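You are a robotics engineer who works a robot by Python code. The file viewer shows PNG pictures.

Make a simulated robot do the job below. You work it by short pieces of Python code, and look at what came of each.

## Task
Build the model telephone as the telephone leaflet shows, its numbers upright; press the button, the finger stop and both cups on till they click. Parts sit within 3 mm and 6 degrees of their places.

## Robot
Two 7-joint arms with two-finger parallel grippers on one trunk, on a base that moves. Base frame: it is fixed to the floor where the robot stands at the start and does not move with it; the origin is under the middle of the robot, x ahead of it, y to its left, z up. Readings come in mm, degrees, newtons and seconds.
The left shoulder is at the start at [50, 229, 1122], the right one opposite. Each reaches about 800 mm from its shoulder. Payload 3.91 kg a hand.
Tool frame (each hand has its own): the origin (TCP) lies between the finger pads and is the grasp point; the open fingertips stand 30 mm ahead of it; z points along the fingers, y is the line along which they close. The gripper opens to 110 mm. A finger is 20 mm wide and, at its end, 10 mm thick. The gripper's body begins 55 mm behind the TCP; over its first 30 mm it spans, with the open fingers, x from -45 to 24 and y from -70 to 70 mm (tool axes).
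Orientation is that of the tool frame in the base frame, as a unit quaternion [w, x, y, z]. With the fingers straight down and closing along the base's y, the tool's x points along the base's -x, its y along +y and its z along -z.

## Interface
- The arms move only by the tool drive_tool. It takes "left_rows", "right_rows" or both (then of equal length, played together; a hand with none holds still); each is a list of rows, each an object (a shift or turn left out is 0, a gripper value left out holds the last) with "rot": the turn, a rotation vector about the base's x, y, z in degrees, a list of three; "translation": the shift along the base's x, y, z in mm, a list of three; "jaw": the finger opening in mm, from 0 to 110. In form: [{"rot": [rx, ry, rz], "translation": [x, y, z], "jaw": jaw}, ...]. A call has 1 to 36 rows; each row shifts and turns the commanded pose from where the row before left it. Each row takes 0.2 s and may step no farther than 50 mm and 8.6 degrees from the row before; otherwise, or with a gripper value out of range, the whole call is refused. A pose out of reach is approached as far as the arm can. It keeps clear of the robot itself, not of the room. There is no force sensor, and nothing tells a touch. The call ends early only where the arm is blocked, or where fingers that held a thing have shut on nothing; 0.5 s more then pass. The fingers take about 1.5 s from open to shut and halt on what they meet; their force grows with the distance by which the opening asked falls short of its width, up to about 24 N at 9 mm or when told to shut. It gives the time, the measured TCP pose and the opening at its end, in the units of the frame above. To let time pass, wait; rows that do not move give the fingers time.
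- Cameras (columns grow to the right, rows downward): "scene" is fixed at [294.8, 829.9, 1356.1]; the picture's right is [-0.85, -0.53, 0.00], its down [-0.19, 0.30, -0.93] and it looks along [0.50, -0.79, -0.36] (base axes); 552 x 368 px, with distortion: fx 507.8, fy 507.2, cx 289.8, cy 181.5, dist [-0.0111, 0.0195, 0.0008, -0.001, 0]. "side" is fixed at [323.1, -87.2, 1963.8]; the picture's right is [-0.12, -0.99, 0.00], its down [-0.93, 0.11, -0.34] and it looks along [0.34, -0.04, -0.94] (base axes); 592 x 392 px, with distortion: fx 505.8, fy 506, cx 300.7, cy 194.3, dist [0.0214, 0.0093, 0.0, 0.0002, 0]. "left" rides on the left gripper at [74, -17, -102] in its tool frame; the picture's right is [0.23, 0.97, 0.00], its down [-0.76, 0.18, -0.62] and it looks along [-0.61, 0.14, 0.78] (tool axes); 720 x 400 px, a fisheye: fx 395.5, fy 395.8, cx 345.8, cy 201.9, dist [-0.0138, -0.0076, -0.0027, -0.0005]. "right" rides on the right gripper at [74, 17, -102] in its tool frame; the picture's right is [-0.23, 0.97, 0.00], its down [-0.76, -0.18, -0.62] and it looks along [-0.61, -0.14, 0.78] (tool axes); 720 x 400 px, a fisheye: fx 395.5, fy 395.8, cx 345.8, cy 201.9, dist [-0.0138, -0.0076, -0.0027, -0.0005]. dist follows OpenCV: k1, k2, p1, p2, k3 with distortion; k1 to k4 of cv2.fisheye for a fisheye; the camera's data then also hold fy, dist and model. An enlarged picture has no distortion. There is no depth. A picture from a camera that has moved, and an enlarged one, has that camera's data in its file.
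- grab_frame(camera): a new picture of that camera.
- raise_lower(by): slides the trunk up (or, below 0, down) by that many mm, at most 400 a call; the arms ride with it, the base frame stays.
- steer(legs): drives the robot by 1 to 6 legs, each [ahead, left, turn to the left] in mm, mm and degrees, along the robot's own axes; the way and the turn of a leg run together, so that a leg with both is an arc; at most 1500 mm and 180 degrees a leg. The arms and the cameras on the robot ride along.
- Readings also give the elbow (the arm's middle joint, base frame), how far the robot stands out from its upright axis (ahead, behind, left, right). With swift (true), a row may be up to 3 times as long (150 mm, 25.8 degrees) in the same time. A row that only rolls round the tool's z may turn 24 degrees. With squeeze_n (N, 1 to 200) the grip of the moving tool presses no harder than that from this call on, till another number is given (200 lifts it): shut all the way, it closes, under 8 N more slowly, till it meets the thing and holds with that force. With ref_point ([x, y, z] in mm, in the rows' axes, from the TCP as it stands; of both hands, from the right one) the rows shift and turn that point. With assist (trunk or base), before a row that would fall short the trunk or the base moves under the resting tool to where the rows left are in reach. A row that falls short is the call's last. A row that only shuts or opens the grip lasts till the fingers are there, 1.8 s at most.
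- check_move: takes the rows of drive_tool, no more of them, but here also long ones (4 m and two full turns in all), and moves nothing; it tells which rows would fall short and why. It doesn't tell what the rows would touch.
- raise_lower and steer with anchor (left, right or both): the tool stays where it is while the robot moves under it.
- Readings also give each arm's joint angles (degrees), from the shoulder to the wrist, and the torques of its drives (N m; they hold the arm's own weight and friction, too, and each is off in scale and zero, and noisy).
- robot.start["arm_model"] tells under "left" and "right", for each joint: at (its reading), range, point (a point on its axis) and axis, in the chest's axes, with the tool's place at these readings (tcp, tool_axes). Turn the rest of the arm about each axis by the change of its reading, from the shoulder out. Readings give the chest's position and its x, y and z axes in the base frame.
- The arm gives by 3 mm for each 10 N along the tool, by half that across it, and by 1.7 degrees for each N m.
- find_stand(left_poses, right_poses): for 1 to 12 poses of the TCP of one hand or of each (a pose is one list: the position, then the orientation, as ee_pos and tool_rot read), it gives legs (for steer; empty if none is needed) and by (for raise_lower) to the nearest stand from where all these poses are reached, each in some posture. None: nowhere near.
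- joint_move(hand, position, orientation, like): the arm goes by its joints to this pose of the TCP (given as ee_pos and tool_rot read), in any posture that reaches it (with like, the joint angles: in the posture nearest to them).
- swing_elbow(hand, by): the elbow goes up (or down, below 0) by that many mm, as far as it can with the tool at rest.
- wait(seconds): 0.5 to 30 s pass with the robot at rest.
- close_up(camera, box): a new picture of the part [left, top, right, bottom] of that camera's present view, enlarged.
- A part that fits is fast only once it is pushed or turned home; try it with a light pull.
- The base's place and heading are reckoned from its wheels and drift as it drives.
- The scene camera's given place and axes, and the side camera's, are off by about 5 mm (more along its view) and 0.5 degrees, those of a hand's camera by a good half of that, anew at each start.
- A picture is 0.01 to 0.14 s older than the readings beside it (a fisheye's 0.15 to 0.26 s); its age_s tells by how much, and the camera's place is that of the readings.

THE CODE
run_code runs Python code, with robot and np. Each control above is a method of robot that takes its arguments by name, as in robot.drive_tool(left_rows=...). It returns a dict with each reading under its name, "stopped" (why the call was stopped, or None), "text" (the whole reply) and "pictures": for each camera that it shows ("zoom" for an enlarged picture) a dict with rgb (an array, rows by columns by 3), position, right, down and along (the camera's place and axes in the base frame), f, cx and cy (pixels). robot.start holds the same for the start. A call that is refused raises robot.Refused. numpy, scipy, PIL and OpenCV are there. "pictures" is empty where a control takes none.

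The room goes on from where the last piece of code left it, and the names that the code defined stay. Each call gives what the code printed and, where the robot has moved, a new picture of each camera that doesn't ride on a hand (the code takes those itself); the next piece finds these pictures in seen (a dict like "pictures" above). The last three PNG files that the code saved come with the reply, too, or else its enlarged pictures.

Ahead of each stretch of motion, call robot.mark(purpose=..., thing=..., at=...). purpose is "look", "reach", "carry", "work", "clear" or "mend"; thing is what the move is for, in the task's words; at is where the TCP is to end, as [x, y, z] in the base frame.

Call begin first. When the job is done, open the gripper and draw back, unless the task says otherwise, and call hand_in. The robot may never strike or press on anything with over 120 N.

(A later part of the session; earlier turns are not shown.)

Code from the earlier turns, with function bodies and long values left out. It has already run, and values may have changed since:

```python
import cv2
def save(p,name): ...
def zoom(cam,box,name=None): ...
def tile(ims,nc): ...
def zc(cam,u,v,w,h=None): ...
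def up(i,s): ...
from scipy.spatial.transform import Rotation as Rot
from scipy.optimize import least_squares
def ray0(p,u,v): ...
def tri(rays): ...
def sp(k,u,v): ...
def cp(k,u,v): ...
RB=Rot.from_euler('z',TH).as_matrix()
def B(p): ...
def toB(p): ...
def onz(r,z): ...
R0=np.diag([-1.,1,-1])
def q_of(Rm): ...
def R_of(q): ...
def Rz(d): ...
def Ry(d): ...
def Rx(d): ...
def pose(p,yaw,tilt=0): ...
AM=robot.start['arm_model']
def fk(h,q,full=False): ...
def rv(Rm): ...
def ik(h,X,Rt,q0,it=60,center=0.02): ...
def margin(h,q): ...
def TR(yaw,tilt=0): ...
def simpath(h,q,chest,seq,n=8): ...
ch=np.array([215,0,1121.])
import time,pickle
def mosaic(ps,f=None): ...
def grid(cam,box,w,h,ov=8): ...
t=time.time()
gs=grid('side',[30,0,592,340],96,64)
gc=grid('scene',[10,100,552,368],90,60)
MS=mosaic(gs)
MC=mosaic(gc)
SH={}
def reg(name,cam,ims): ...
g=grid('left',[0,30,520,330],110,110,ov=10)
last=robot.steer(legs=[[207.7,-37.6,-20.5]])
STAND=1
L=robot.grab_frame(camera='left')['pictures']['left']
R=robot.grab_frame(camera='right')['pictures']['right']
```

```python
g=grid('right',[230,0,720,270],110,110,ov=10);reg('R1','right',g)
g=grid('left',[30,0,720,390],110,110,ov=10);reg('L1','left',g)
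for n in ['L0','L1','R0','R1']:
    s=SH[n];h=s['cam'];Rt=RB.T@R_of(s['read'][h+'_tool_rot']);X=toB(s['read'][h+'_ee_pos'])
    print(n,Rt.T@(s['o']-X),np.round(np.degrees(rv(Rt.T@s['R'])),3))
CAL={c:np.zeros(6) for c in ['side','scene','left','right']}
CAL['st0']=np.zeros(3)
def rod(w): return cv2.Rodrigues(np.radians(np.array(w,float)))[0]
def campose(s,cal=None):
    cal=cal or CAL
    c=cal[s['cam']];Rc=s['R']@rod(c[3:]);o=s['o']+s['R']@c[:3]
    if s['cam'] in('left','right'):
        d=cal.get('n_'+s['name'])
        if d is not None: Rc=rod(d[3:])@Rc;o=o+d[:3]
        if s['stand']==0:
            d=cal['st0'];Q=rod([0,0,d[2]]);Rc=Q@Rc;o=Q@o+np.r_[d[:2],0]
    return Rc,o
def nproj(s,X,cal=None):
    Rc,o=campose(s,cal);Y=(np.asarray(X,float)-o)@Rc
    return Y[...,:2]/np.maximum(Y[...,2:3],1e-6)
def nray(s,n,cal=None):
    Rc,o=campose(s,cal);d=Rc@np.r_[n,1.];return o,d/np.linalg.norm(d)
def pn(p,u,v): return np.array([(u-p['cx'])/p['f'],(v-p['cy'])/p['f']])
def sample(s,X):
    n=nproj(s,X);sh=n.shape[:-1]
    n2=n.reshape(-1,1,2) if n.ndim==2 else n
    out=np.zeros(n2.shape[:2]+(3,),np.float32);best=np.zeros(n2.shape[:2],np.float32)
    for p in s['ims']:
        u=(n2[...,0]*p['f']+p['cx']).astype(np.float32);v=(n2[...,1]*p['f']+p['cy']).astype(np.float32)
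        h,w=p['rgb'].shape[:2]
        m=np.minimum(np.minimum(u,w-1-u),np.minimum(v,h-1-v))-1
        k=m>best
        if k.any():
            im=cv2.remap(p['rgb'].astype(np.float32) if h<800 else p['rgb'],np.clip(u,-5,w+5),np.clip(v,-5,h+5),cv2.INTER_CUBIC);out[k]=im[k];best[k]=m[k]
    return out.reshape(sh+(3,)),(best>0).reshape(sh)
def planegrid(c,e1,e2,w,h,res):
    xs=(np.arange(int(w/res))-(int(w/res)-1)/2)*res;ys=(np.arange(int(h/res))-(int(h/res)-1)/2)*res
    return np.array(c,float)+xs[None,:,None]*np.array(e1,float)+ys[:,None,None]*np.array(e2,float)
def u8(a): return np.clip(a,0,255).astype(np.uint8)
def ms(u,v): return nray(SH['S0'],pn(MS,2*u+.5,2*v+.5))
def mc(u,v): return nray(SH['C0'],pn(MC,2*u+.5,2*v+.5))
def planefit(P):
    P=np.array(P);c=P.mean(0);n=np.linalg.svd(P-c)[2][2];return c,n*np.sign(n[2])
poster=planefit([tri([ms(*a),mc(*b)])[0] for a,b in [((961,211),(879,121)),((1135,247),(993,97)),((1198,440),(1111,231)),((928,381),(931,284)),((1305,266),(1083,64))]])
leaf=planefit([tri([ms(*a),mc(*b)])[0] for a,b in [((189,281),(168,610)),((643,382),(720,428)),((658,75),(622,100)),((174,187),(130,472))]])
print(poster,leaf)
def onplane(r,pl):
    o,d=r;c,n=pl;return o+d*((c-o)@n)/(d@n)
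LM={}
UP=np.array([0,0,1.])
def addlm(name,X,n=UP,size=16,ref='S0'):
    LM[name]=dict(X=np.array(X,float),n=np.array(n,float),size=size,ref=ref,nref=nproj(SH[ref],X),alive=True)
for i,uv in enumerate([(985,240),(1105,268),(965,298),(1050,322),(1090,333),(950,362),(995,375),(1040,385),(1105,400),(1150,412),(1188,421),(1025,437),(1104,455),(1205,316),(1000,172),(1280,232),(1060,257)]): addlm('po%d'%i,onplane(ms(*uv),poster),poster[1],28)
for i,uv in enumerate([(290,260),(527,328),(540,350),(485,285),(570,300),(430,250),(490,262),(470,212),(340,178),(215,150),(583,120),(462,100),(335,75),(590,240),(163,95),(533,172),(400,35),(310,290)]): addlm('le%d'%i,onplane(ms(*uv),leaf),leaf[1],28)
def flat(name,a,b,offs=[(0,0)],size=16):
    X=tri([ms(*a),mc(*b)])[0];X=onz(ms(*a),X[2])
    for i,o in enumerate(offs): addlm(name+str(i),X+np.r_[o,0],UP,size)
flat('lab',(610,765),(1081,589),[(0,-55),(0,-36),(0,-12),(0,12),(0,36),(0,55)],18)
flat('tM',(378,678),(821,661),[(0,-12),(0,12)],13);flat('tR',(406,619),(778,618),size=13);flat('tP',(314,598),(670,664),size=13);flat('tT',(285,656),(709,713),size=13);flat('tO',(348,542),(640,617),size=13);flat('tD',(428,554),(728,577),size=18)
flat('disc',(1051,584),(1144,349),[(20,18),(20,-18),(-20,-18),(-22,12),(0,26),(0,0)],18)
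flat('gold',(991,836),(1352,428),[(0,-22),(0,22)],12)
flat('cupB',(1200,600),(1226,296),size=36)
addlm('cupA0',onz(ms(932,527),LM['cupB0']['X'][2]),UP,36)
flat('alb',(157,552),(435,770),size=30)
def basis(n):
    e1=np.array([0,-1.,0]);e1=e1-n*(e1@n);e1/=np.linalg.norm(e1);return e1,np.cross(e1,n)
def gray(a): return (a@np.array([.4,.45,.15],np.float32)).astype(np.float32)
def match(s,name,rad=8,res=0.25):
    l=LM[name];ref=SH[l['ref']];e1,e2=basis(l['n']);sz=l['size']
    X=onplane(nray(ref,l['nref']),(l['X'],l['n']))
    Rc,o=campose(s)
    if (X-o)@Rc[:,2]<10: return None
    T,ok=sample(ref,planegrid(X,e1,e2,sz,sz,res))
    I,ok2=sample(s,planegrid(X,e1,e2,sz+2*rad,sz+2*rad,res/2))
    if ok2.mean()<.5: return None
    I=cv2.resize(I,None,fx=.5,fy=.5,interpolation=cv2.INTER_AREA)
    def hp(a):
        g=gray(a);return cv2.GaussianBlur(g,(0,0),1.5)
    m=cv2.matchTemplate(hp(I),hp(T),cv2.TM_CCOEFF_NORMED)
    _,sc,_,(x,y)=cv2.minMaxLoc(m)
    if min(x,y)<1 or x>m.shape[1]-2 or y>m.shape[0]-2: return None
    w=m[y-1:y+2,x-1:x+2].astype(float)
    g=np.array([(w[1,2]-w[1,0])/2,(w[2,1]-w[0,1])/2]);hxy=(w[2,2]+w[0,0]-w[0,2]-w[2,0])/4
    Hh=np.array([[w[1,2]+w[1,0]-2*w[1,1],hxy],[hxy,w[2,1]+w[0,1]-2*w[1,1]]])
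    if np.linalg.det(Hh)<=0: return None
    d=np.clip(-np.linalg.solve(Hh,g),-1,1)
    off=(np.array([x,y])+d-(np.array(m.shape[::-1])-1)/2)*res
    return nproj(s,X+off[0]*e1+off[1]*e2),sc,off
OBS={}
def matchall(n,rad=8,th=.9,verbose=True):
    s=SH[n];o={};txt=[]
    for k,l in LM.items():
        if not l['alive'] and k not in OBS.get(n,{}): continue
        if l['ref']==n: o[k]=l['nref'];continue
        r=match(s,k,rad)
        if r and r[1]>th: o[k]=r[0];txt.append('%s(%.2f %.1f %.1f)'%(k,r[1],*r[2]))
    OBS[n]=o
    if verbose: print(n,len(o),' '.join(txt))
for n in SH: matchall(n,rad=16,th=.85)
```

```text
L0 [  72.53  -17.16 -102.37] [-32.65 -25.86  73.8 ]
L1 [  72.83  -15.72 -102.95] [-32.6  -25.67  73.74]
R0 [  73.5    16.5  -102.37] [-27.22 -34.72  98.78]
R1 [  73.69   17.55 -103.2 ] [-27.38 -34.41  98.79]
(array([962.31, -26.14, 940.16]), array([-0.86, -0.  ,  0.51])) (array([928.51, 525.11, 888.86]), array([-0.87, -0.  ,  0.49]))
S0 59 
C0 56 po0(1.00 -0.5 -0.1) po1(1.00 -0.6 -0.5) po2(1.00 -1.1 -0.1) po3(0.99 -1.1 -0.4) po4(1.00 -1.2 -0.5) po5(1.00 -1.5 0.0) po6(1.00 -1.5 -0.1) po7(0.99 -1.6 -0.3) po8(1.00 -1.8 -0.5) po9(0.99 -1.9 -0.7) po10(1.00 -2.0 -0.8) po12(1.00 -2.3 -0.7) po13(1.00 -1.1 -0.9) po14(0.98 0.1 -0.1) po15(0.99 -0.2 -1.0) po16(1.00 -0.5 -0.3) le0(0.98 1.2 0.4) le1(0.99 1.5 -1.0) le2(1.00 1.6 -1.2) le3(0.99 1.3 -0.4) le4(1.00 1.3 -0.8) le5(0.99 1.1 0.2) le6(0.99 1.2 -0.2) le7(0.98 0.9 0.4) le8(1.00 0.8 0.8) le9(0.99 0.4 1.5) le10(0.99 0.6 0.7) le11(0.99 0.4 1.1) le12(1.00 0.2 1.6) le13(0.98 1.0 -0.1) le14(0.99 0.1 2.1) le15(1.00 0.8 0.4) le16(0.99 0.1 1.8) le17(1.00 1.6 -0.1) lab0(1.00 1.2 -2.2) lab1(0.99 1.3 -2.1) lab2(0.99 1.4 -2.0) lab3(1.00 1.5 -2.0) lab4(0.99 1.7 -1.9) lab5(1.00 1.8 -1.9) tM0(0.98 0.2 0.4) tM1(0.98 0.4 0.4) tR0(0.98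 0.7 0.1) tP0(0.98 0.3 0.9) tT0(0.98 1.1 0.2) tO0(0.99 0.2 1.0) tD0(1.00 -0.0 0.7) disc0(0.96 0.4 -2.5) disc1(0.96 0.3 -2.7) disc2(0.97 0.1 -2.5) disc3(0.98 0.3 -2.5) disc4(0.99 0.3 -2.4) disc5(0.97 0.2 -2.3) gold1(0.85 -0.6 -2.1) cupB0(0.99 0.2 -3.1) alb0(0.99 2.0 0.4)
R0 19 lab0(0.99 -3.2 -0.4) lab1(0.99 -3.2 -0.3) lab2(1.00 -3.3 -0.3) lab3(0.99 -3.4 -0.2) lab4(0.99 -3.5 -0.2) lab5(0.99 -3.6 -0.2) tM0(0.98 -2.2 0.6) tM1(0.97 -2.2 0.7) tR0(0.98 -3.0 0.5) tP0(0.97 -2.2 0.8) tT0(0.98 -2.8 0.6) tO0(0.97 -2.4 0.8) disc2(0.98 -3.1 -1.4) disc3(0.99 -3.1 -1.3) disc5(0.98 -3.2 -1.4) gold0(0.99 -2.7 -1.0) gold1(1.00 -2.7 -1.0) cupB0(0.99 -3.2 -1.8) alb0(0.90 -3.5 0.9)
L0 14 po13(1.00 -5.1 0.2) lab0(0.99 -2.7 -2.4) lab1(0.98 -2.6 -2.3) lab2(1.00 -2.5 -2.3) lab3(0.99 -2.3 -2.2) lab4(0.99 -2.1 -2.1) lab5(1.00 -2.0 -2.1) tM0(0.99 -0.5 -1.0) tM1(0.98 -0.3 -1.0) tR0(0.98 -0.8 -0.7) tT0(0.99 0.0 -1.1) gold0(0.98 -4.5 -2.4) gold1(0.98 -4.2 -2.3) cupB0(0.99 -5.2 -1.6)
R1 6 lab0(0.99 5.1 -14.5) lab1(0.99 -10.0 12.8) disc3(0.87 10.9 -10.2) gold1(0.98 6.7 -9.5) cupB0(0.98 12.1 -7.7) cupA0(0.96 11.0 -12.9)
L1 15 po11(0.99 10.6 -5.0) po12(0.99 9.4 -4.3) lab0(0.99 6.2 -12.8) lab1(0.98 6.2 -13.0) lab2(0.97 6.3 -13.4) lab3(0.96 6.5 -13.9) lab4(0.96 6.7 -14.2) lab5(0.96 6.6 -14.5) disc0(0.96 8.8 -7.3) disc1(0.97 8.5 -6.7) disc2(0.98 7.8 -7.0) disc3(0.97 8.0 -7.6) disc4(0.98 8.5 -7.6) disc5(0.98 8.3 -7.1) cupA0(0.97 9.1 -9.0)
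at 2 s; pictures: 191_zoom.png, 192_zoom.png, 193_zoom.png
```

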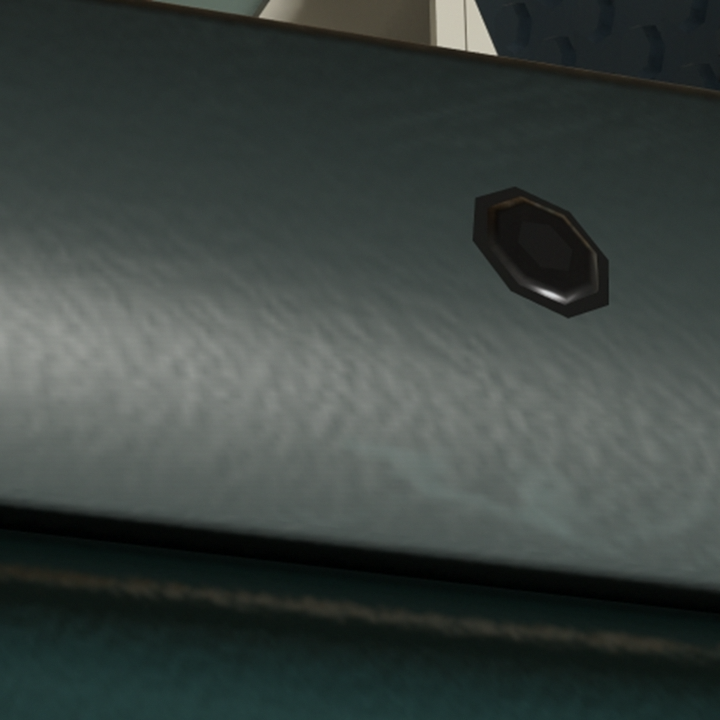

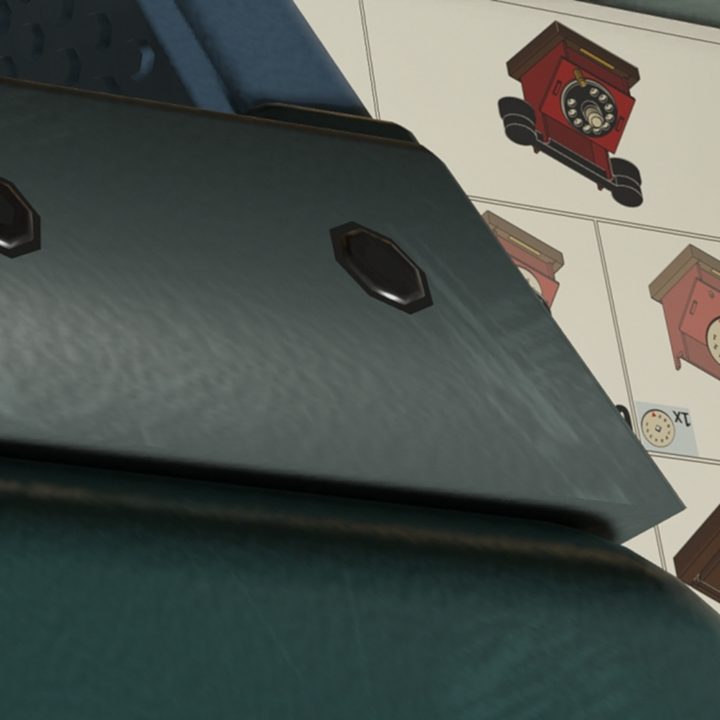

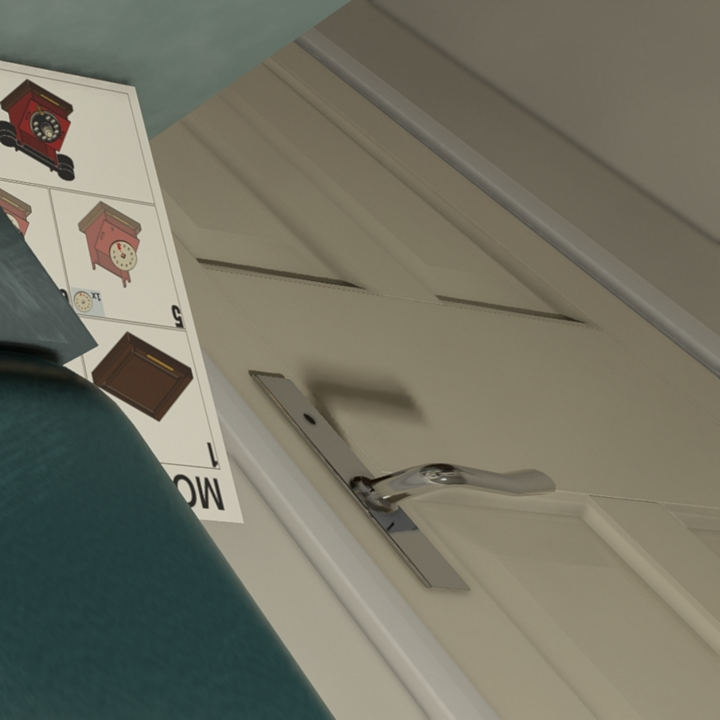

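```python
def campose(s,cal=None):
    cal=cal or CAL
    c=cal[s['cam']];Rc=s['R']@rod(c[3:]);o=s['o']+s['R']@c[:3]
    d=cal.get('n_'+s['name'])
    if d is not None: Rc=rod(d[3:])@Rc;o=o+d[:3]
    if s['stand']==0 or s['cam'] in('side','scene'):
        d=cal['st0'];Q=rod([0,0,d[2]]);Rc=Q@Rc;o=Q@o+np.r_[d[:2],0]
    return Rc,o
EXTRA=[]
def BA(sn=(0.3,0.06),verbose=True,plane=True):
    keys=['side','scene','left','right','st0']+['n_'+n for n in OBS if SH[n]['cam'] in('left','right')]
    sig={'side':[4,4,7,.4,.4,.4],'scene':[4,4,7,.4,.4,.4],'left':[2,2,3,.25,.25,.25],'right':[2,2,3,.25,.25,.25],'st0':[30,30,3]}
    for k in keys:
        if k not in CAL: CAL[k]=np.zeros(6)
    sg=np.concatenate([sig.get(k,[sn[0]]*3+[sn[1]]*3) for k in keys])
    cnt={}
    for n in OBS:
        for k in OBS[n]: cnt[k]=cnt.get(k,0)+1
    ls=[k for k in LM if cnt.get(k,0)>=2];li={k:i for i,k in enumerate(ls)}
    D={n:(np.array([li[k] for k in OBS[n] if k in li],int),np.array([OBS[n][k] for k in OBS[n] if k in li]),[k for k in OBS[n] if k in li]) for n in OBS if any(k in li for k in OBS[n])}
    x0=np.concatenate([CAL[k] for k in keys]+[LM[k]['X'] for k in ls]);nc=len(sg)
    groups=[[li[k] for k in ls if k.startswith(p)] for p in [('lab',),('t',),('cup',),('disc',),('gold',),('wood',)]]
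    def un(x):
        cal=dict(CAL);i=0
        for k in keys: m=len(CAL[k]);cal[k]=x[i:i+m];i+=m
        return cal,x[nc:].reshape(-1,3)
    def rs(n,cal,X):
        idx,ob,_=D[n];Rc,o=campose(SH[n],cal);Y=(X[idx]-o)@Rc
        d=np.c_[ob,np.ones(len(ob))];d/=np.linalg.norm(d,axis=1)[:,None]
        return np.cross(Y,d)
    def f(x):
        cal,X=un(x)
        r=[x[:nc]/sg]+[rs(n,cal,X).ravel()/.08 for n in D]
        if plane: r+=[(X[g,2]-X[g,2].mean())/.08 for g in groups if len(g)>1]
        r+=[e(cal) for e in EXTRA]
        return np.concatenate(r)
    sol=least_squares(f,x0,loss='soft_l1',f_scale=2,x_scale='jac',max_nfev=40)
    cal,X=un(sol.x);CAL.update({k:np.array(v) for k,v in cal.items()})
    for k in ls: LM[k]['X']=X[li[k]].copy()
    sd=np.sqrt(np.diag(np.linalg.inv(sol.jac.T@sol.jac)));sdc,_=un(sd)
    bad=[]
    for n in D:
        e=np.linalg.norm(rs(n,cal,X),axis=1)
        bad+=[(n,k,round(x,2)) for k,x in zip(D[n][2],e) if x>.5]
        if verbose: print(n,len(e),'med %.3f'%np.median(e),cal.get('n_'+n,''))
    if verbose:
        for k in keys[:5]: print(k,cal[k],'+-',sdc[k])
        print('bad',bad)
    for n,k,_ in bad:
        if LM[k]['ref']!=n: OBS[n].pop(k)
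OBS['R1'].pop('lab1')
BA()
for n in SH: matchall(n,rad=3,th=.9,verbose=False)
BA()
for k in ['lab0','lab5','gold0','gold1','disc5','cupA0','cupB0','tM0']: print(k,LM[k]['X'])
save(np.zeros((8,8,3),np.uint8),'a.png')
```

```text
S0 59 med 0.018 
C0 56 med 0.021 
R0 19 med 0.041 [ 0.3  -0.21  0.35  0.01 -0.05 -0.15]
L0 14 med 0.032 [-0.29  0.19 -0.11  0.04  0.07  0.07]
R1 5 med 0.049 [-0.18  0.33 -0.38  0.01  0.05  0.18]
L1 15 med 0.029 [ 0.17 -0.33  0.12 -0.07 -0.05 -0.07]
side [-0.6   3.07  3.81  0.24 -0.05 -0.12] +- [1.48 1.91 3.72 0.06 0.06 0.13]
scene [-2.95 -2.65 -3.63 -0.12  0.03 -0.06] +- [3.03 2.05 4.36 0.04 0.13 0.06]
left [-1.19 -0.2  -2.74 -0.05 -0.07 -0.02] +- [1.46 1.33 2.03 0.07 0.1  0.12]
right [ 0.77 -0.25  2.22 -0.04  0.02 -0.11] +- [1.63 1.38 2.1  0.07 0.1  0.12]
st0 [ 6.83  1.55 -1.16] +- [1.19 1.26 0.08]
bad []
S0 59 med 0.029 
C0 55 med 0.021 
R0 19 med 0.035 [ 0.57 -0.41  0.27  0.02 -0.03 -0.14]
L0 14 med 0.037 [-0.55  0.38 -0.02 -0.01  0.05  0.04]
R1 6 med 0.046 [-0.29  0.81 -0.3  -0.01  0.03  0.16]
L1 27 med 0.032 [ 0.28 -0.81  0.03 -0.   -0.05 -0.04]
side [-0.83  3.15  3.97  0.24 -0.03 -0.12] +- [1.5  1.88 3.73 0.05 0.06 0.13]
scene [-2.79 -2.51 -3.31 -0.11  0.04 -0.07] +- [3.01 2.04 4.38 0.04 0.13 0.06]
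left [-1.59 -0.16 -2.65 -0.05 -0.02 -0.02] +- [1.5  1.33 2.   0.06 0.1  0.11]
right [ 1.04 -0.33  1.85 -0.05 -0.02 -0.12] +- [1.67 1.39 2.07 0.06 0.1  0.12]
st0 [ 6.96  1.73 -1.14] +- [1.2  1.25 0.08]
bad []
lab0 [579.97 196.41 810.04]
lab5 [581.91 306.   810.05]
gold0 [587.24 -61.12 826.73]
gold1 [587.97 -17.26 826.85]
disc5 [797.77 -49.08 812.88]
cupA0 [817.66  51.69 829.99]
cupB0 [ 803.4  -162.51  829.99]
tM0 [604.14 427.08 824.79]
at 2 s; pictures: a.png
```

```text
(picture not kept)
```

```python
def ortho(n,c,e1,e2,w,h,res=.2,gain=1.,tick=10,gam=1.):
    I,ok=sample(SH[n],planegrid(c,e1,e2,w,h,res));I=np.ascontiguousarray(u8(255*(np.clip(I,0,255)*gain/255)**gam))
    Hh,W=I.shape[:2]
    for x in np.arange(-(w//2//tick)*tick,w/2,tick):
        u=int(round(x/res+(W-1)/2));cv2.line(I,(u,0),(u,8),(0,255,255),1);cv2.putText(I,'%d'%x,(u-10,20),0,.38,(0,255,255),1)
    for y in np.arange(-(h//2//tick)*tick,h/2,tick):
        v=int(round(y/res+(Hh-1)/2));cv2.line(I,(0,v),(8,v),(0,255,255),1);cv2.putText(I,'%d'%y,(10,v+4),0,.38,(0,255,255),1)
    cv2.putText(I,n,(W-60,Hh-10),0,.6,(255,255,255),2)
    return I
Q=Rz(-1.0);bc=np.array([650,-40.2,826.6])
save(tile([ortho(n,bc,Q@[0,-1,0],Q@[-1,0,0],150,175,.2,1.3,gam=.7) for n in ['S0','R0','L1','R1']],2),'a.png')
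```

```text
at 2 s; pictures: a.png
```

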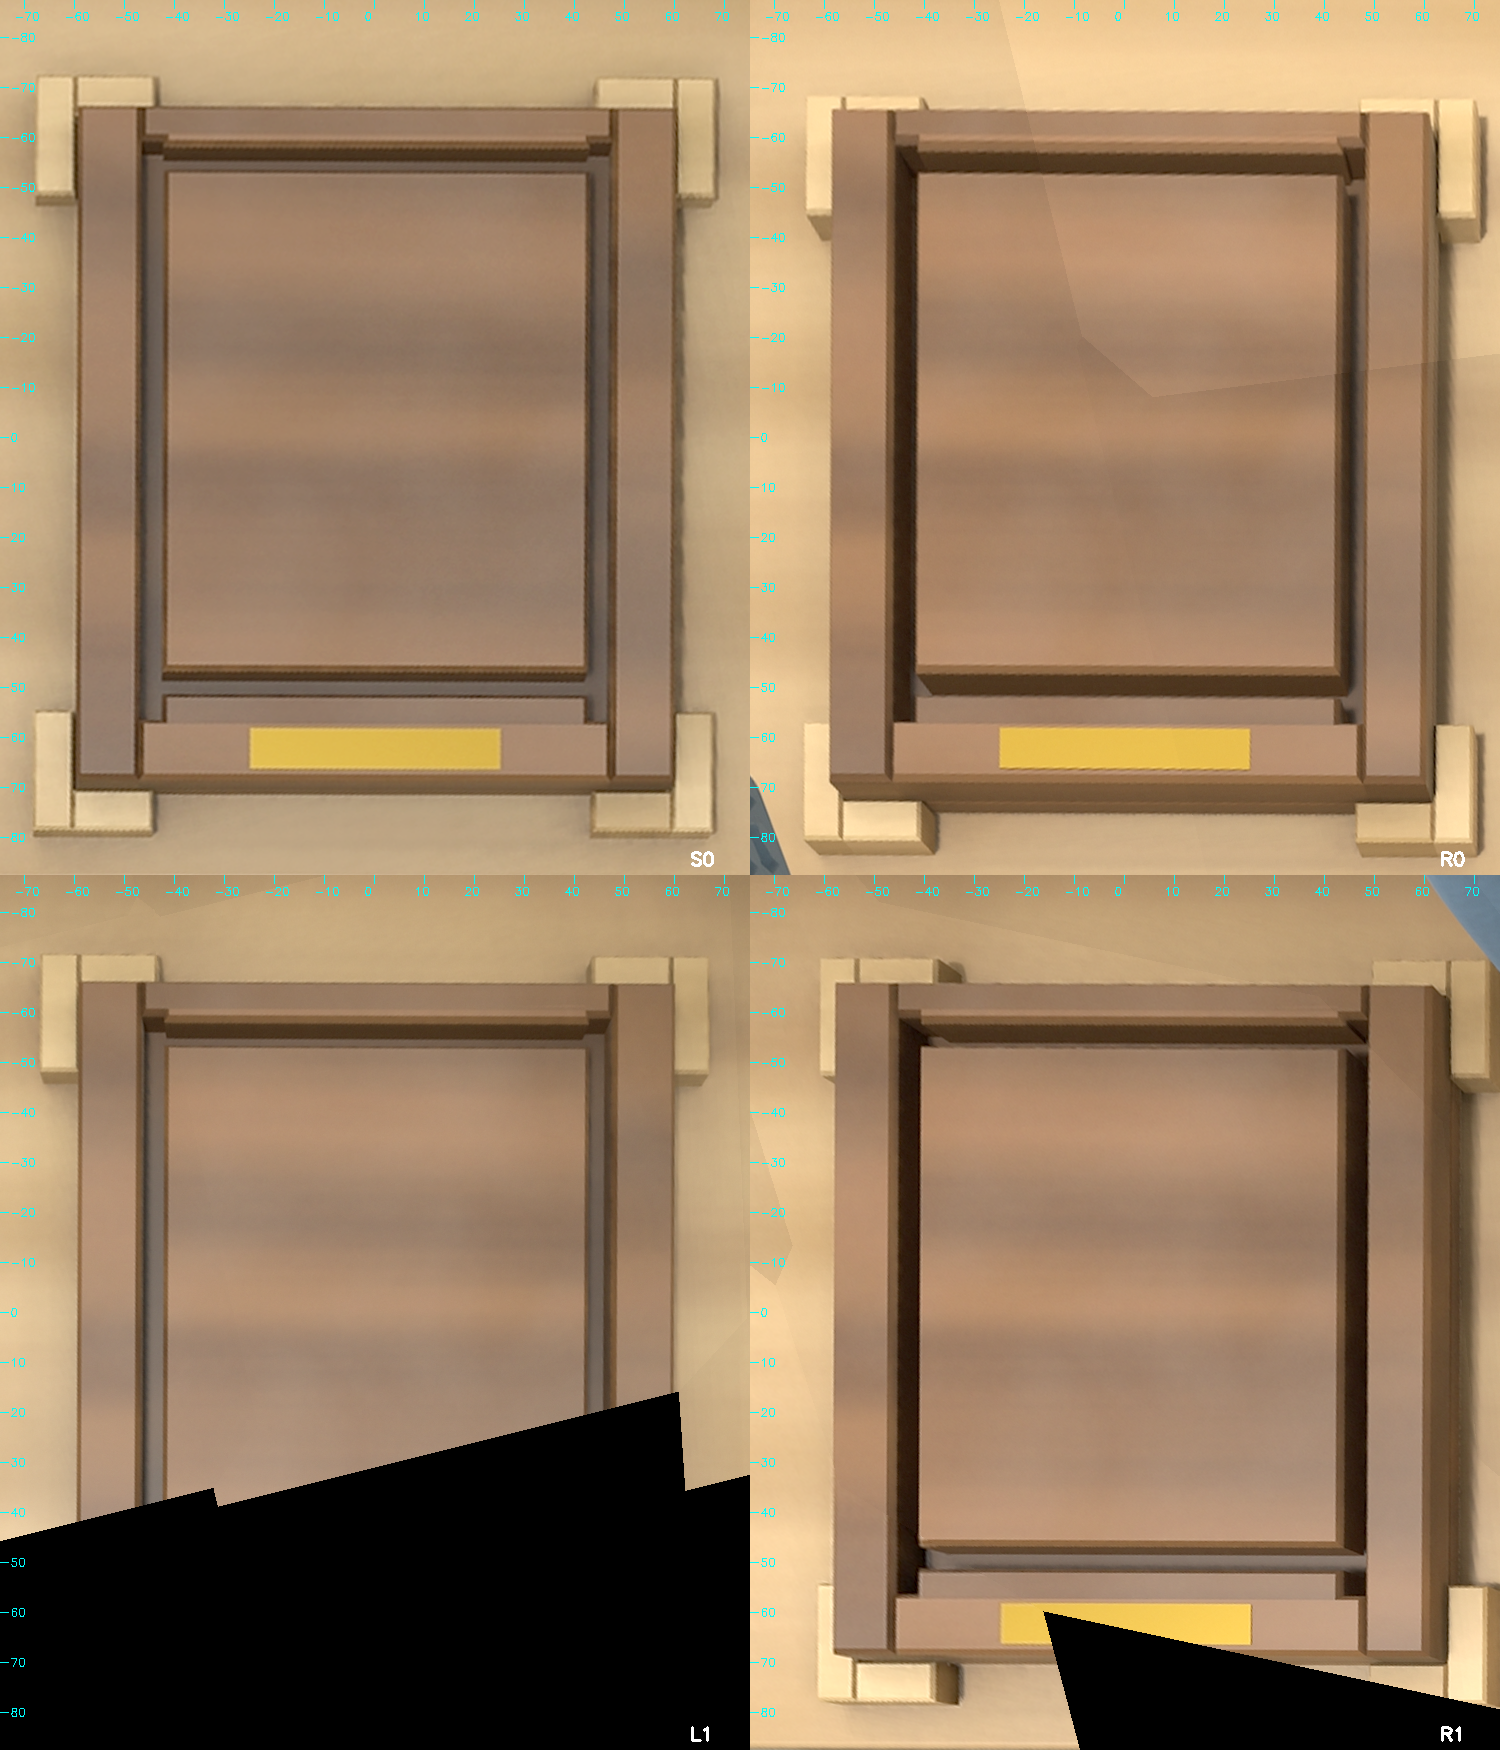

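```python
from scipy.ndimage import gaussian_filter1d as gf1
def unit(v): v=np.asarray(v,float);return v/np.linalg.norm(v,axis=-1,keepdims=True)
def seg(a,b,n=10,m=.08,inside=None):
    a=np.array(a,float);b=np.array(b,float);t=np.linspace(m,1-m,n)[:,None]
    P=a+(b-a)*t
    return np.c_[P,np.tile(unit(b-a),(n,1)),np.tile(np.zeros(3) if inside is None else np.array(inside,float),(n,1))]
def rect(x0,x1,y0,y1,z,n=(10,10),first=True,sides='fblr'):
    k=1. if first else 0.;o=[]
    if 'r' in sides:o.append(seg([x0,y0,z],[x1,y0,z],n[0],inside=[0,k,0]))
    if 'l' in sides:o.append(seg([x0,y1,z],[x1,y1,z],n[0],inside=[0,-k,0]))
    if 'f' in sides:o.append(seg([x0,y0,z],[x0,y1,z],n[1],inside=[k,0,0]))
    if 'b' in sides:o.append(seg([x1,y0,z],[x1,y1,z],n[1],inside=[-k,0,0]))
    return np.vstack(o)
def circ(c,r,n=36,ins=0.):
    t=np.linspace(0,2*np.pi,n,endpoint=False)+.01;e=np.c_[np.cos(t),np.sin(t),0*t]
    return np.c_[np.array(c,float)+r*e,np.c_[-np.sin(t),np.cos(t),0*t],-ins*e]
def xf(E,Rm,t): return np.c_[E[:,:3]@Rm.T+t,E[:,3:6]@Rm.T,E[:,6:9]@Rm.T]
def findedges(s,E,rad=1.,minc=8,frac=.3,chan=None):
    Rc,o=campose(s);P=E[:,:3];T=E[:,3:6];v=P-o;dist=np.linalg.norm(v,axis=1);m=unit(np.cross(T,v))
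    sg=np.sum(m*E[:,6:9],1);m=np.where(sg[:,None]>0,-m,m)
    px=dist/(3100 if s['cam'] in('side','scene') else 2200)
    pm=np.median(px);st=min(pm/2,rad/10);K=int((rad+3*pm)/st);ts=np.arange(-K,K+1)*st
    acc=0;ok=True
    for a in(-3,-1.5,0,1.5,3):
        I,k=sample(s,P[:,None]+ts[None,:,None]*m[:,None]+(a*px)[:,None,None]*T[:,None]);acc=acc+I/5;ok=ok&k
    ok=ok.all(1)&(v@Rc[:,2]>5)
    if chan is not None: acc=chan(acc)[...,None]
    sgm=max(.8*pm/st,1.)
    G=np.linalg.norm(gf1(acc,sgm,axis=1,order=1),axis=2)*sgm*2.5
    idx=[];ob=[]
    for i in np.where(ok)[0]:
        g=G[i];pk=np.where((g[1:-1]>g[:-2])&(g[1:-1]>=g[2:])&(np.abs(ts[1:-1])<=rad)&(g[1:-1]>minc))[0]+1
        if not len(pk):continue
        j=pk[g[pk]>=frac*g[pk].max()][0] if abs(sg[i])>1e-6 else pk[np.argmax(g[pk])]
        t=ts[j]+st*(g[j-1]-g[j+1])/(2*(g[j-1]-2*g[j]+g[j+1]))
        idx.append(i);ob.append(P[i]+t*m[i])
    return np.array(idx,int),(nproj(s,np.array(ob)) if idx else np.zeros((0,2)))
def eres(s,E,idx,ob,cal=None):
    Rc,o=campose(s,cal);d=np.c_[ob,np.ones(len(ob))]@Rc.T
    return np.sum((E[idx,:3]-o)*unit(np.cross(E[idx,3:6],d)),1)
def fit(model,p,free,shots,rads=(1.5,.8,.4),prior=None,verbose=True,**kw):
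    p=dict(p);p0=dict(p);free=free.split() if isinstance(free,str) else free;prior=prior or {}
    os_={n:campose(SH[n])[1] for n in shots}
    for rad in rads:
        F={n:findedges(SH[n],model(p,os_[n]),rad,**kw) for n in shots}
        def f(x):
            q=dict(p);q.update(zip(free,x))
            return np.concatenate([eres(SH[n],model(q,os_[n]),*F[n]) for n in shots]+[[(q[k]-p0[k])/prior.get(k,20.)*.15 for k in free]])
        sol=least_squares(f,[p[k] for k in free],loss='cauchy',f_scale=rad/5)
        p.update(zip(free,map(float,sol.x)))
    if verbose:
        sd=.12*np.sqrt(np.diag(np.linalg.pinv(sol.jac.T@sol.jac)))
        print(' '.join('%s=%.2f(%.2f)'%(k,p[k],e) for k,e in zip(free,sd)))
        print('   ',' '.join('%s:%d/%.2f'%(n,len(F[n][0]),np.median(np.abs(eres(SH[n],model(p,os_[n]),*F[n]))) if len(F[n][0]) else 0) for n in shots))
    return p
def view(n,c,w,h=None,res=None,E=None,gain=1.,gam=1.,upv=UP):
    s=SH[n];Rc,o=campose(s);c=np.array(c,float);d=unit(c-o);h=h or w;res=res or w/700
    e1=np.cross(d,upv)
    if np.linalg.norm(e1)<.35: e1=np.cross(d,[1.,0,0])
    e1=unit(e1);e2=np.cross(d,e1)
    I=ortho(n,c,e1,e2,w,h,res,gain,10 if w>50 else 5,gam)
    if E is not None:
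        if callable(E):E=E(o)
        for e in E:
            uv=[]
            for t in(-3*res,3*res):
                X=e[:3]+t*e[3:6];X=o+(X-o)*((c-o)@d)/((X-o)@d)-c
                uv.append((int(16*(X@e1/res+(I.shape[1]-1)/2)),int(16*(X@e2/res+(I.shape[0]-1)/2))))
            if np.abs(uv).max()<1e6: cv2.line(I,uv[0],uv[1],(0,255,0),1,cv2.LINE_AA,4)
    return I
def PR(p): return Rx(p.get('rx',0))@Ry(p.get('ry',0))@Rz(p.get('rz',0))
def PT(p): return np.array([p['x'],p['y'],p['z']])
def m_base(p,o=None):
    E=np.vstack([rect(p['if'],p['ib'],-p['iw'],p['iw'],0,(14,14)),
      rect(-p['L'],p['L'],p['ow'],p['W'],0,(14,3)),rect(-p['L'],p['L'],-p['W'],-p['ow'],0,(14,3)),
      rect(p['ob'],p['L'],-40,40,0,(3,12),sides='fb'),rect(-p['L'],p['of'],-40,40,0,(3,12),sides='b'),
      seg([-p['L'],28,0],[-p['L'],44,0],4,inside=[1,0,0]),seg([-p['L'],-28,0],[-p['L'],-44,0],4,inside=[1,0,0])]+
      [seg([p['gf'],s*43.5,0],[p['gf'],s*45.5,0],2,inside=[-1,0,0]) for s in(1,-1)]+[seg([p['gb'],s*43.5,0],[p['gb'],s*45.5,0],2,inside=[1,0,0]) for s in(1,-1)])
    return xf(E,PR(p),PT(p))
pb={'x':649.3,'y':-40.3,'z':826.,'rz':-1.2,'rx':0,'ry':0,'if':-44.7,'ib':53.9,'iw':41.5,'ow':47.8,'W':59,'L':66.5,'ob':60.,'of':-51,'gf':-56.3,'gb':61.3}
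pb=fit(m_base,pb,list(pb),['S0','C0','R0','L1','R1','L0'],rads=(.8,.5,.35))
print(toB([0,0,0]))
ims=[ortho('C0',[778,164,860],Rz(-1.2)@[-1,0,0],[0,0,-1],140,120,.2,gam=.7),ortho('R1',[777,105,860],Rz(-1.2)@[-1,0,0],[0,0,-1],140,120,.2,gam=.7),view('L1',[775,130,850],170,146,gam=.7),view('R1',[775,130,850],170,146,gam=.7)]
save(tile(ims,2),'a.png')
```

```text
x=649.41(0.03) y=-40.46(0.01) z=825.95(0.02) rz=-1.21(0.02) rx=0.02(0.02) ry=0.10(0.02) if=-44.83(0.04) ib=53.66(0.04) iw=41.71(0.02) ow=48.24(0.02) W=58.98(0.02) L=66.62(0.03) ob=60.21(0.04) of=-51.39(0.04) gf=-56.61(0.07) gb=61.44(0.06)
    S0:163/0.04 C0:176/0.04 R0:161/0.10 L1:113/0.01 R1:176/0.04 L0:121/0.10
[0. 0. 0.]
at 2 s; pictures: a.png
```

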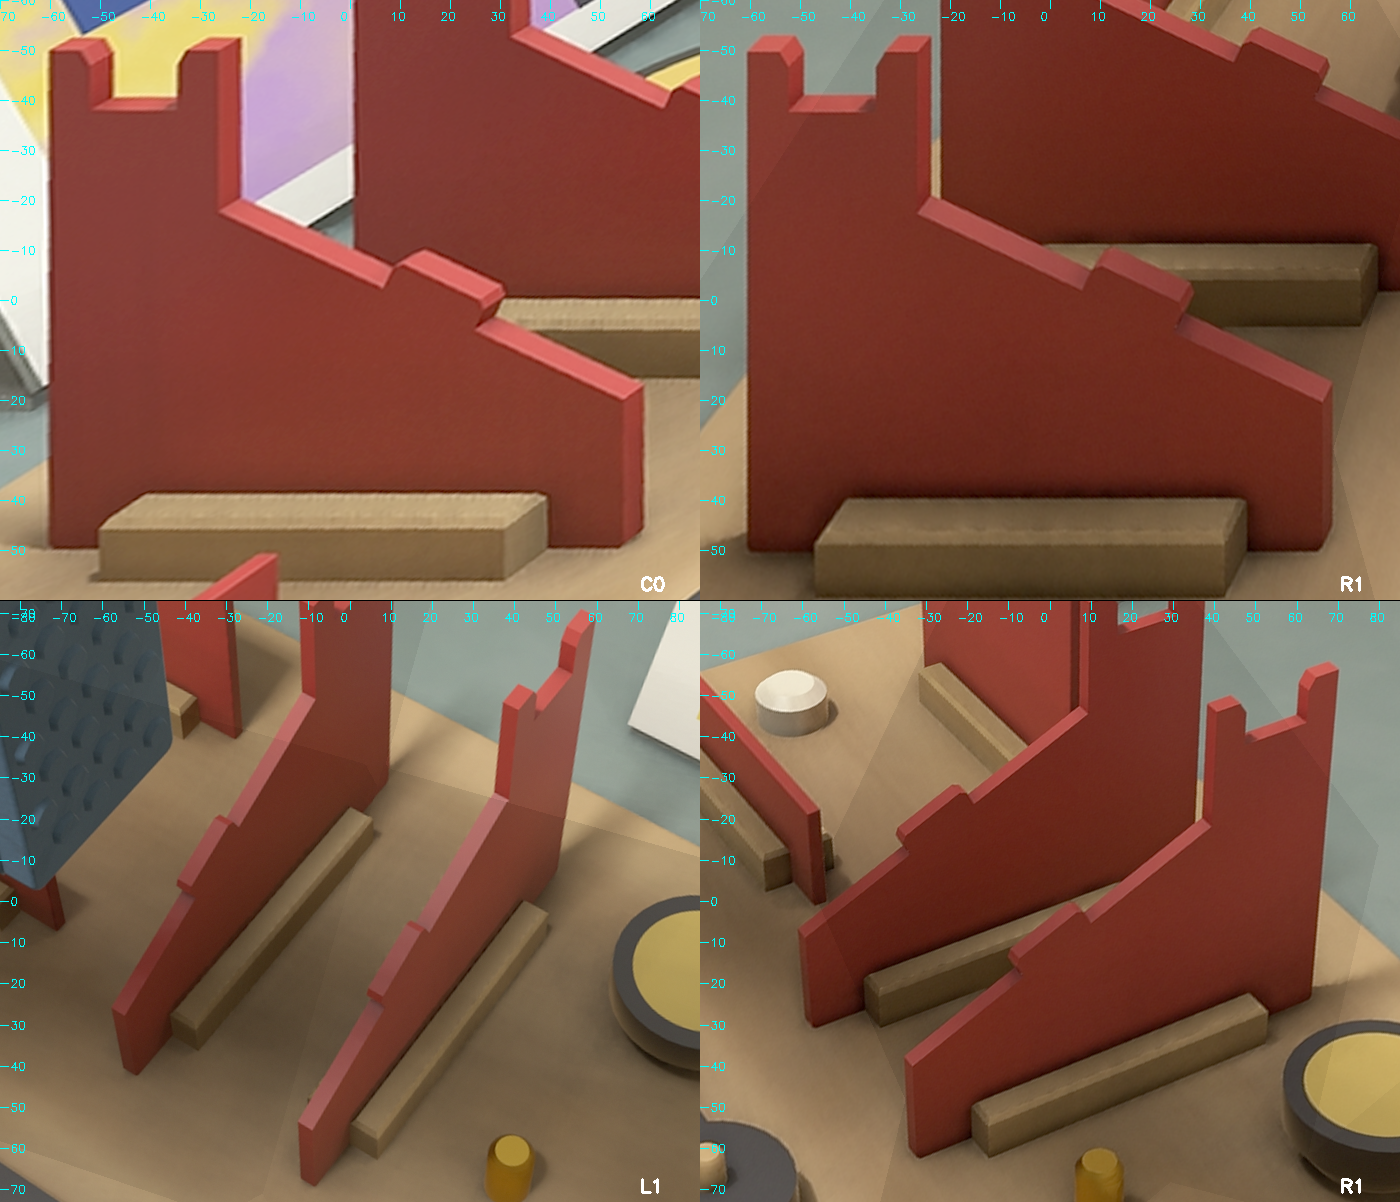

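```python
dq=Rz(1.21)
TH=np.radians(-21.71);RB=Rot.from_euler('z',TH).as_matrix()
for s in SH.values(): s['R']=dq@s['R'];s['o']=dq@s['o']
for l in LM.values(): l['X']=dq@l['X'];l['n']=dq@l['n']
CAL['st0'][:2]=dq[:2,:2]@CAL['st0'][:2]
for k in CAL:
    if k.startswith('n_'): CAL[k]=np.r_[dq@CAL[k][:3],dq@CAL[k][3:]]
pb['x'],pb['y'],_=dq@PT(pb);pb['rz']=0
pb=fit(m_base,pb,list(pb),['S0','C0','R0','L1','R1','L0'],rads=(.5,.35))
def prism(poly,t,Rm,T,o,skip=(),dens=6,vis=None,cut={}):
    # poly in (x,z), counter-clockwise; thickness along y.  Hidden edges are sent far away so that indices stay
    oo=Rm.T@(o-T) if vis is None else vis[0].T@(o-vis[1]);s=np.sign(oo[1]);E=[]
    poly=np.array(poly,float)
    for i in range(len(poly)):
        if i in skip: continue
        a=poly[i];b=poly[(i+1)%len(poly)];d=b-a;nn=np.array([d[1],-d[0]])
        facing=nn@(oo[[0,2]]-a)>0;n=dens[i] if hasattr(dens,'__len__') else dens
        for y,v in((s*t/2,facing or abs(oo[1])>t/2),(-s*t/2,facing)):
            e=seg([a[0],y,a[1]],[b[0],y,b[1]],n,m=.1 if n>3 else .3)
            if not v: e[:,:3]=oo*3
            E.append(e)
    return xf(np.vstack(E),Rm,T)
def sidepoly(p):
    L=p['L']/2;sl=np.radians(p['sl']);u=np.array([np.cos(sl),np.sin(sl)]);n=np.array([-u[1],u[0]]);A=np.array([-L,p['hf']]);kx=L-p['tw']
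    t0=A+u*p['t0'];t1=A+u*p['t1']
    return [(-L,0),(-L+12,0),(L-8,0),(L,0),(L,p['H']),(L-6,p['H']),(L-8,p['H']-3),(L-8,p['hn']),(kx+8,p['hn']),(kx+8,p['H']-3),(kx+6,p['H']),(kx,p['H']),(kx,p['hf']+(kx+L)*np.tan(sl)),t1,t1+n*p['th']-u*.8,t0+n*p['th']+u*.8,t0,A]
def m_side(p,o):
    return prism(sidepoly(p),p['t'],PR(p),PT(p),o,skip=(1,5,9),dens=[3,0,2,16,2,0,2,4,2,0,2,8,10,1,5,1,10,10],vis=p.get('vis'))
def fitv(model,p,*a,**k):
    p=dict(p);p['vis']=(PR(p),PT(p));p=fit(model,p,*a,**k);p.pop('vis');return p
sd0=dict(L=114.7,sl=25,hf=30,tw=34,H=100,hn=88,t0=33,t1=53,th=4,t=4,rx=0,ry=0,rz=0)
x=dq@[781,162,810];s1=dict(sd0,x=x[0],y=x[1],z=810)
x=dq@[781.5,107,810];s2=dict(sd0,x=x[0],y=x[1],z=810)
fr='x y z rx rz L sl hf tw H hn t0 t1 th t'
s1=fitv(m_side,s1,fr,['S0','C0','L1','R1']);s2=fitv(m_side,s2,fr,['S0','C0','L1','R1'])
def m_wall(p,o):
    L=p['L']/2;Rm=PR(p)@Rz(90);v=p.get('vis')
    return prism([(-L,0),(-L+9,0),(L-9,0),(L,0),(L,p['H']),(-L,p['H'])],p['t'],Rm,PT(p),o,skip=p.get('skip',(1,)),dens=[3,12,3,10,16,10],vis=None if v is None else (v[0]@Rz(90),v[1]))
dx=s1['x']-(712+57.3);dy=s1['y']-173.5
wb=dict(x=817.7+dx,y=258.3+dy,z=810,L=85,H=79.5,t=4,rx=0,ry=0,rz=0);wf=dict(wb,x=737.5+dx,H=30.3)
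wb=fitv(m_wall,wb,'x y z ry rz L H t',['S0','C0','L1','R1']);wf=fitv(m_wall,wf,'x y z ry rz L H t',['S0','C0','L1','R1'])
allE=lambda o:np.vstack([m_side(s1,o),m_side(s2,o),m_wall(wb,o),m_wall(wf,o)])
save(tile([view(n,[780,190,850],240,180,E=allE,res=.27) for n in ['S0','C0','L1','R1']],2),'a.png')
# nominal mounts from the readings
MOUNT={}
def mounts():
    for h in('left','right'):
        ts=[];Rs=[]
        for s in SH.values():
            if s['cam']==h:
                Rt=RB.T@R_of(s['read'][h+'_tool_rot']);X=toB(s['read'][h+'_ee_pos']);ts.append(Rt.T@(s['o']-X));Rs.append(Rt.T@s['R'])
        MOUNT[h]=(Rot.from_matrix(Rs).mean().as_matrix(),np.mean(ts,0));print(h,np.mean(ts,0),np.std(ts,0))
mounts()
def toolpose(n):
    s=SH[n];Rc,o=campose(s);Rm,t=MOUNT[s['cam']];Rt=Rc@Rm.T;return Rt,o-Rt@t
ims=[]
for n in['L1','R1']:
    Rt,X=toolpose(n)
    for y in(-55,55):
        E=xf(np.vstack([seg([-10,y,30],[10,y,30]),seg([-10,y,-20],[-10,y,30]),seg([10,y,-20],[10,y,30])]),Rt,X)
        ims.append(view(n,X+Rt@[0,y,10],60,E=E,gam=.6))
save(tile(ims,2),'b.png')
```

```text
x=650.12(0.03) y=-26.74(0.01) z=825.95(0.02) rz=-0.00(0.02) rx=0.01(0.02) ry=0.10(0.02) if=-44.83(0.04) ib=53.66(0.04) iw=41.71(0.02) ow=48.24(0.02) W=58.98(0.02) L=66.62(0.03) ob=60.21(0.04) of=-51.39(0.04) gf=-56.61(0.07) gb=61.44(0.06)
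    S0:163/0.04 C0:176/0.04 R0:161/0.10 L1:113/0.01 R1:176/0.04 L0:121/0.10
x=777.45(0.02) y=178.11(0.03) z=809.95(0.08) rx=-0.03(0.03) rz=0.04(0.02) L=114.94(0.05) sl=24.94(0.04) hf=29.94(0.09) tw=33.97(0.05) H=99.88(0.09) hn=87.85(0.09) t0=32.54(0.14) t1=53.21(0.09) th=6.00(0.05) t=4.08(0.02)
    S0:128/0.03 C0:130/0.02 L1:120/0.02 R1:123/0.04
x=777.44(0.02) y=123.14(0.03) z=809.93(0.10) rx=-0.03(0.03) rz=-0.02(0.02) L=114.94(0.05) sl=24.99(0.05) hf=29.95(0.11) tw=33.92(0.06) H=99.91(0.11) hn=87.92(0.12) t0=34.04(0.12) t1=53.30(0.09) th=5.98(0.05) t=4.08(0.02)
    S0:130/0.04 C0:124/0.03 L1:117/0.10 R1:125/0.03
x=825.09(0.06) y=263.03(0.03) z=809.86(0.09) ry=-0.13(0.05) rz=0.01(0.04) L=84.39(0.06) H=79.64(0.10) t=3.84(0.04)
    S0:67/0.03 C0:68/0.05 L1:32/0.07 R1:50/0.05
x=745.01(0.05) y=263.09(0.03) z=810.06(0.11) ry=0.04(0.12) rz=-0.04(0.03) L=84.31(0.07) H=30.39(0.13) t=3.84(0.04)
    S0:66/0.05 C0:67/0.06 L1:47/0.04 R1:65/0.04
left [  72.68  -16.44 -102.66] [0.15 0.72 0.29]
right [  73.59   17.03 -102.78] [0.09 0.52 0.42]
at 2 s; pictures: a.png, b.png
```

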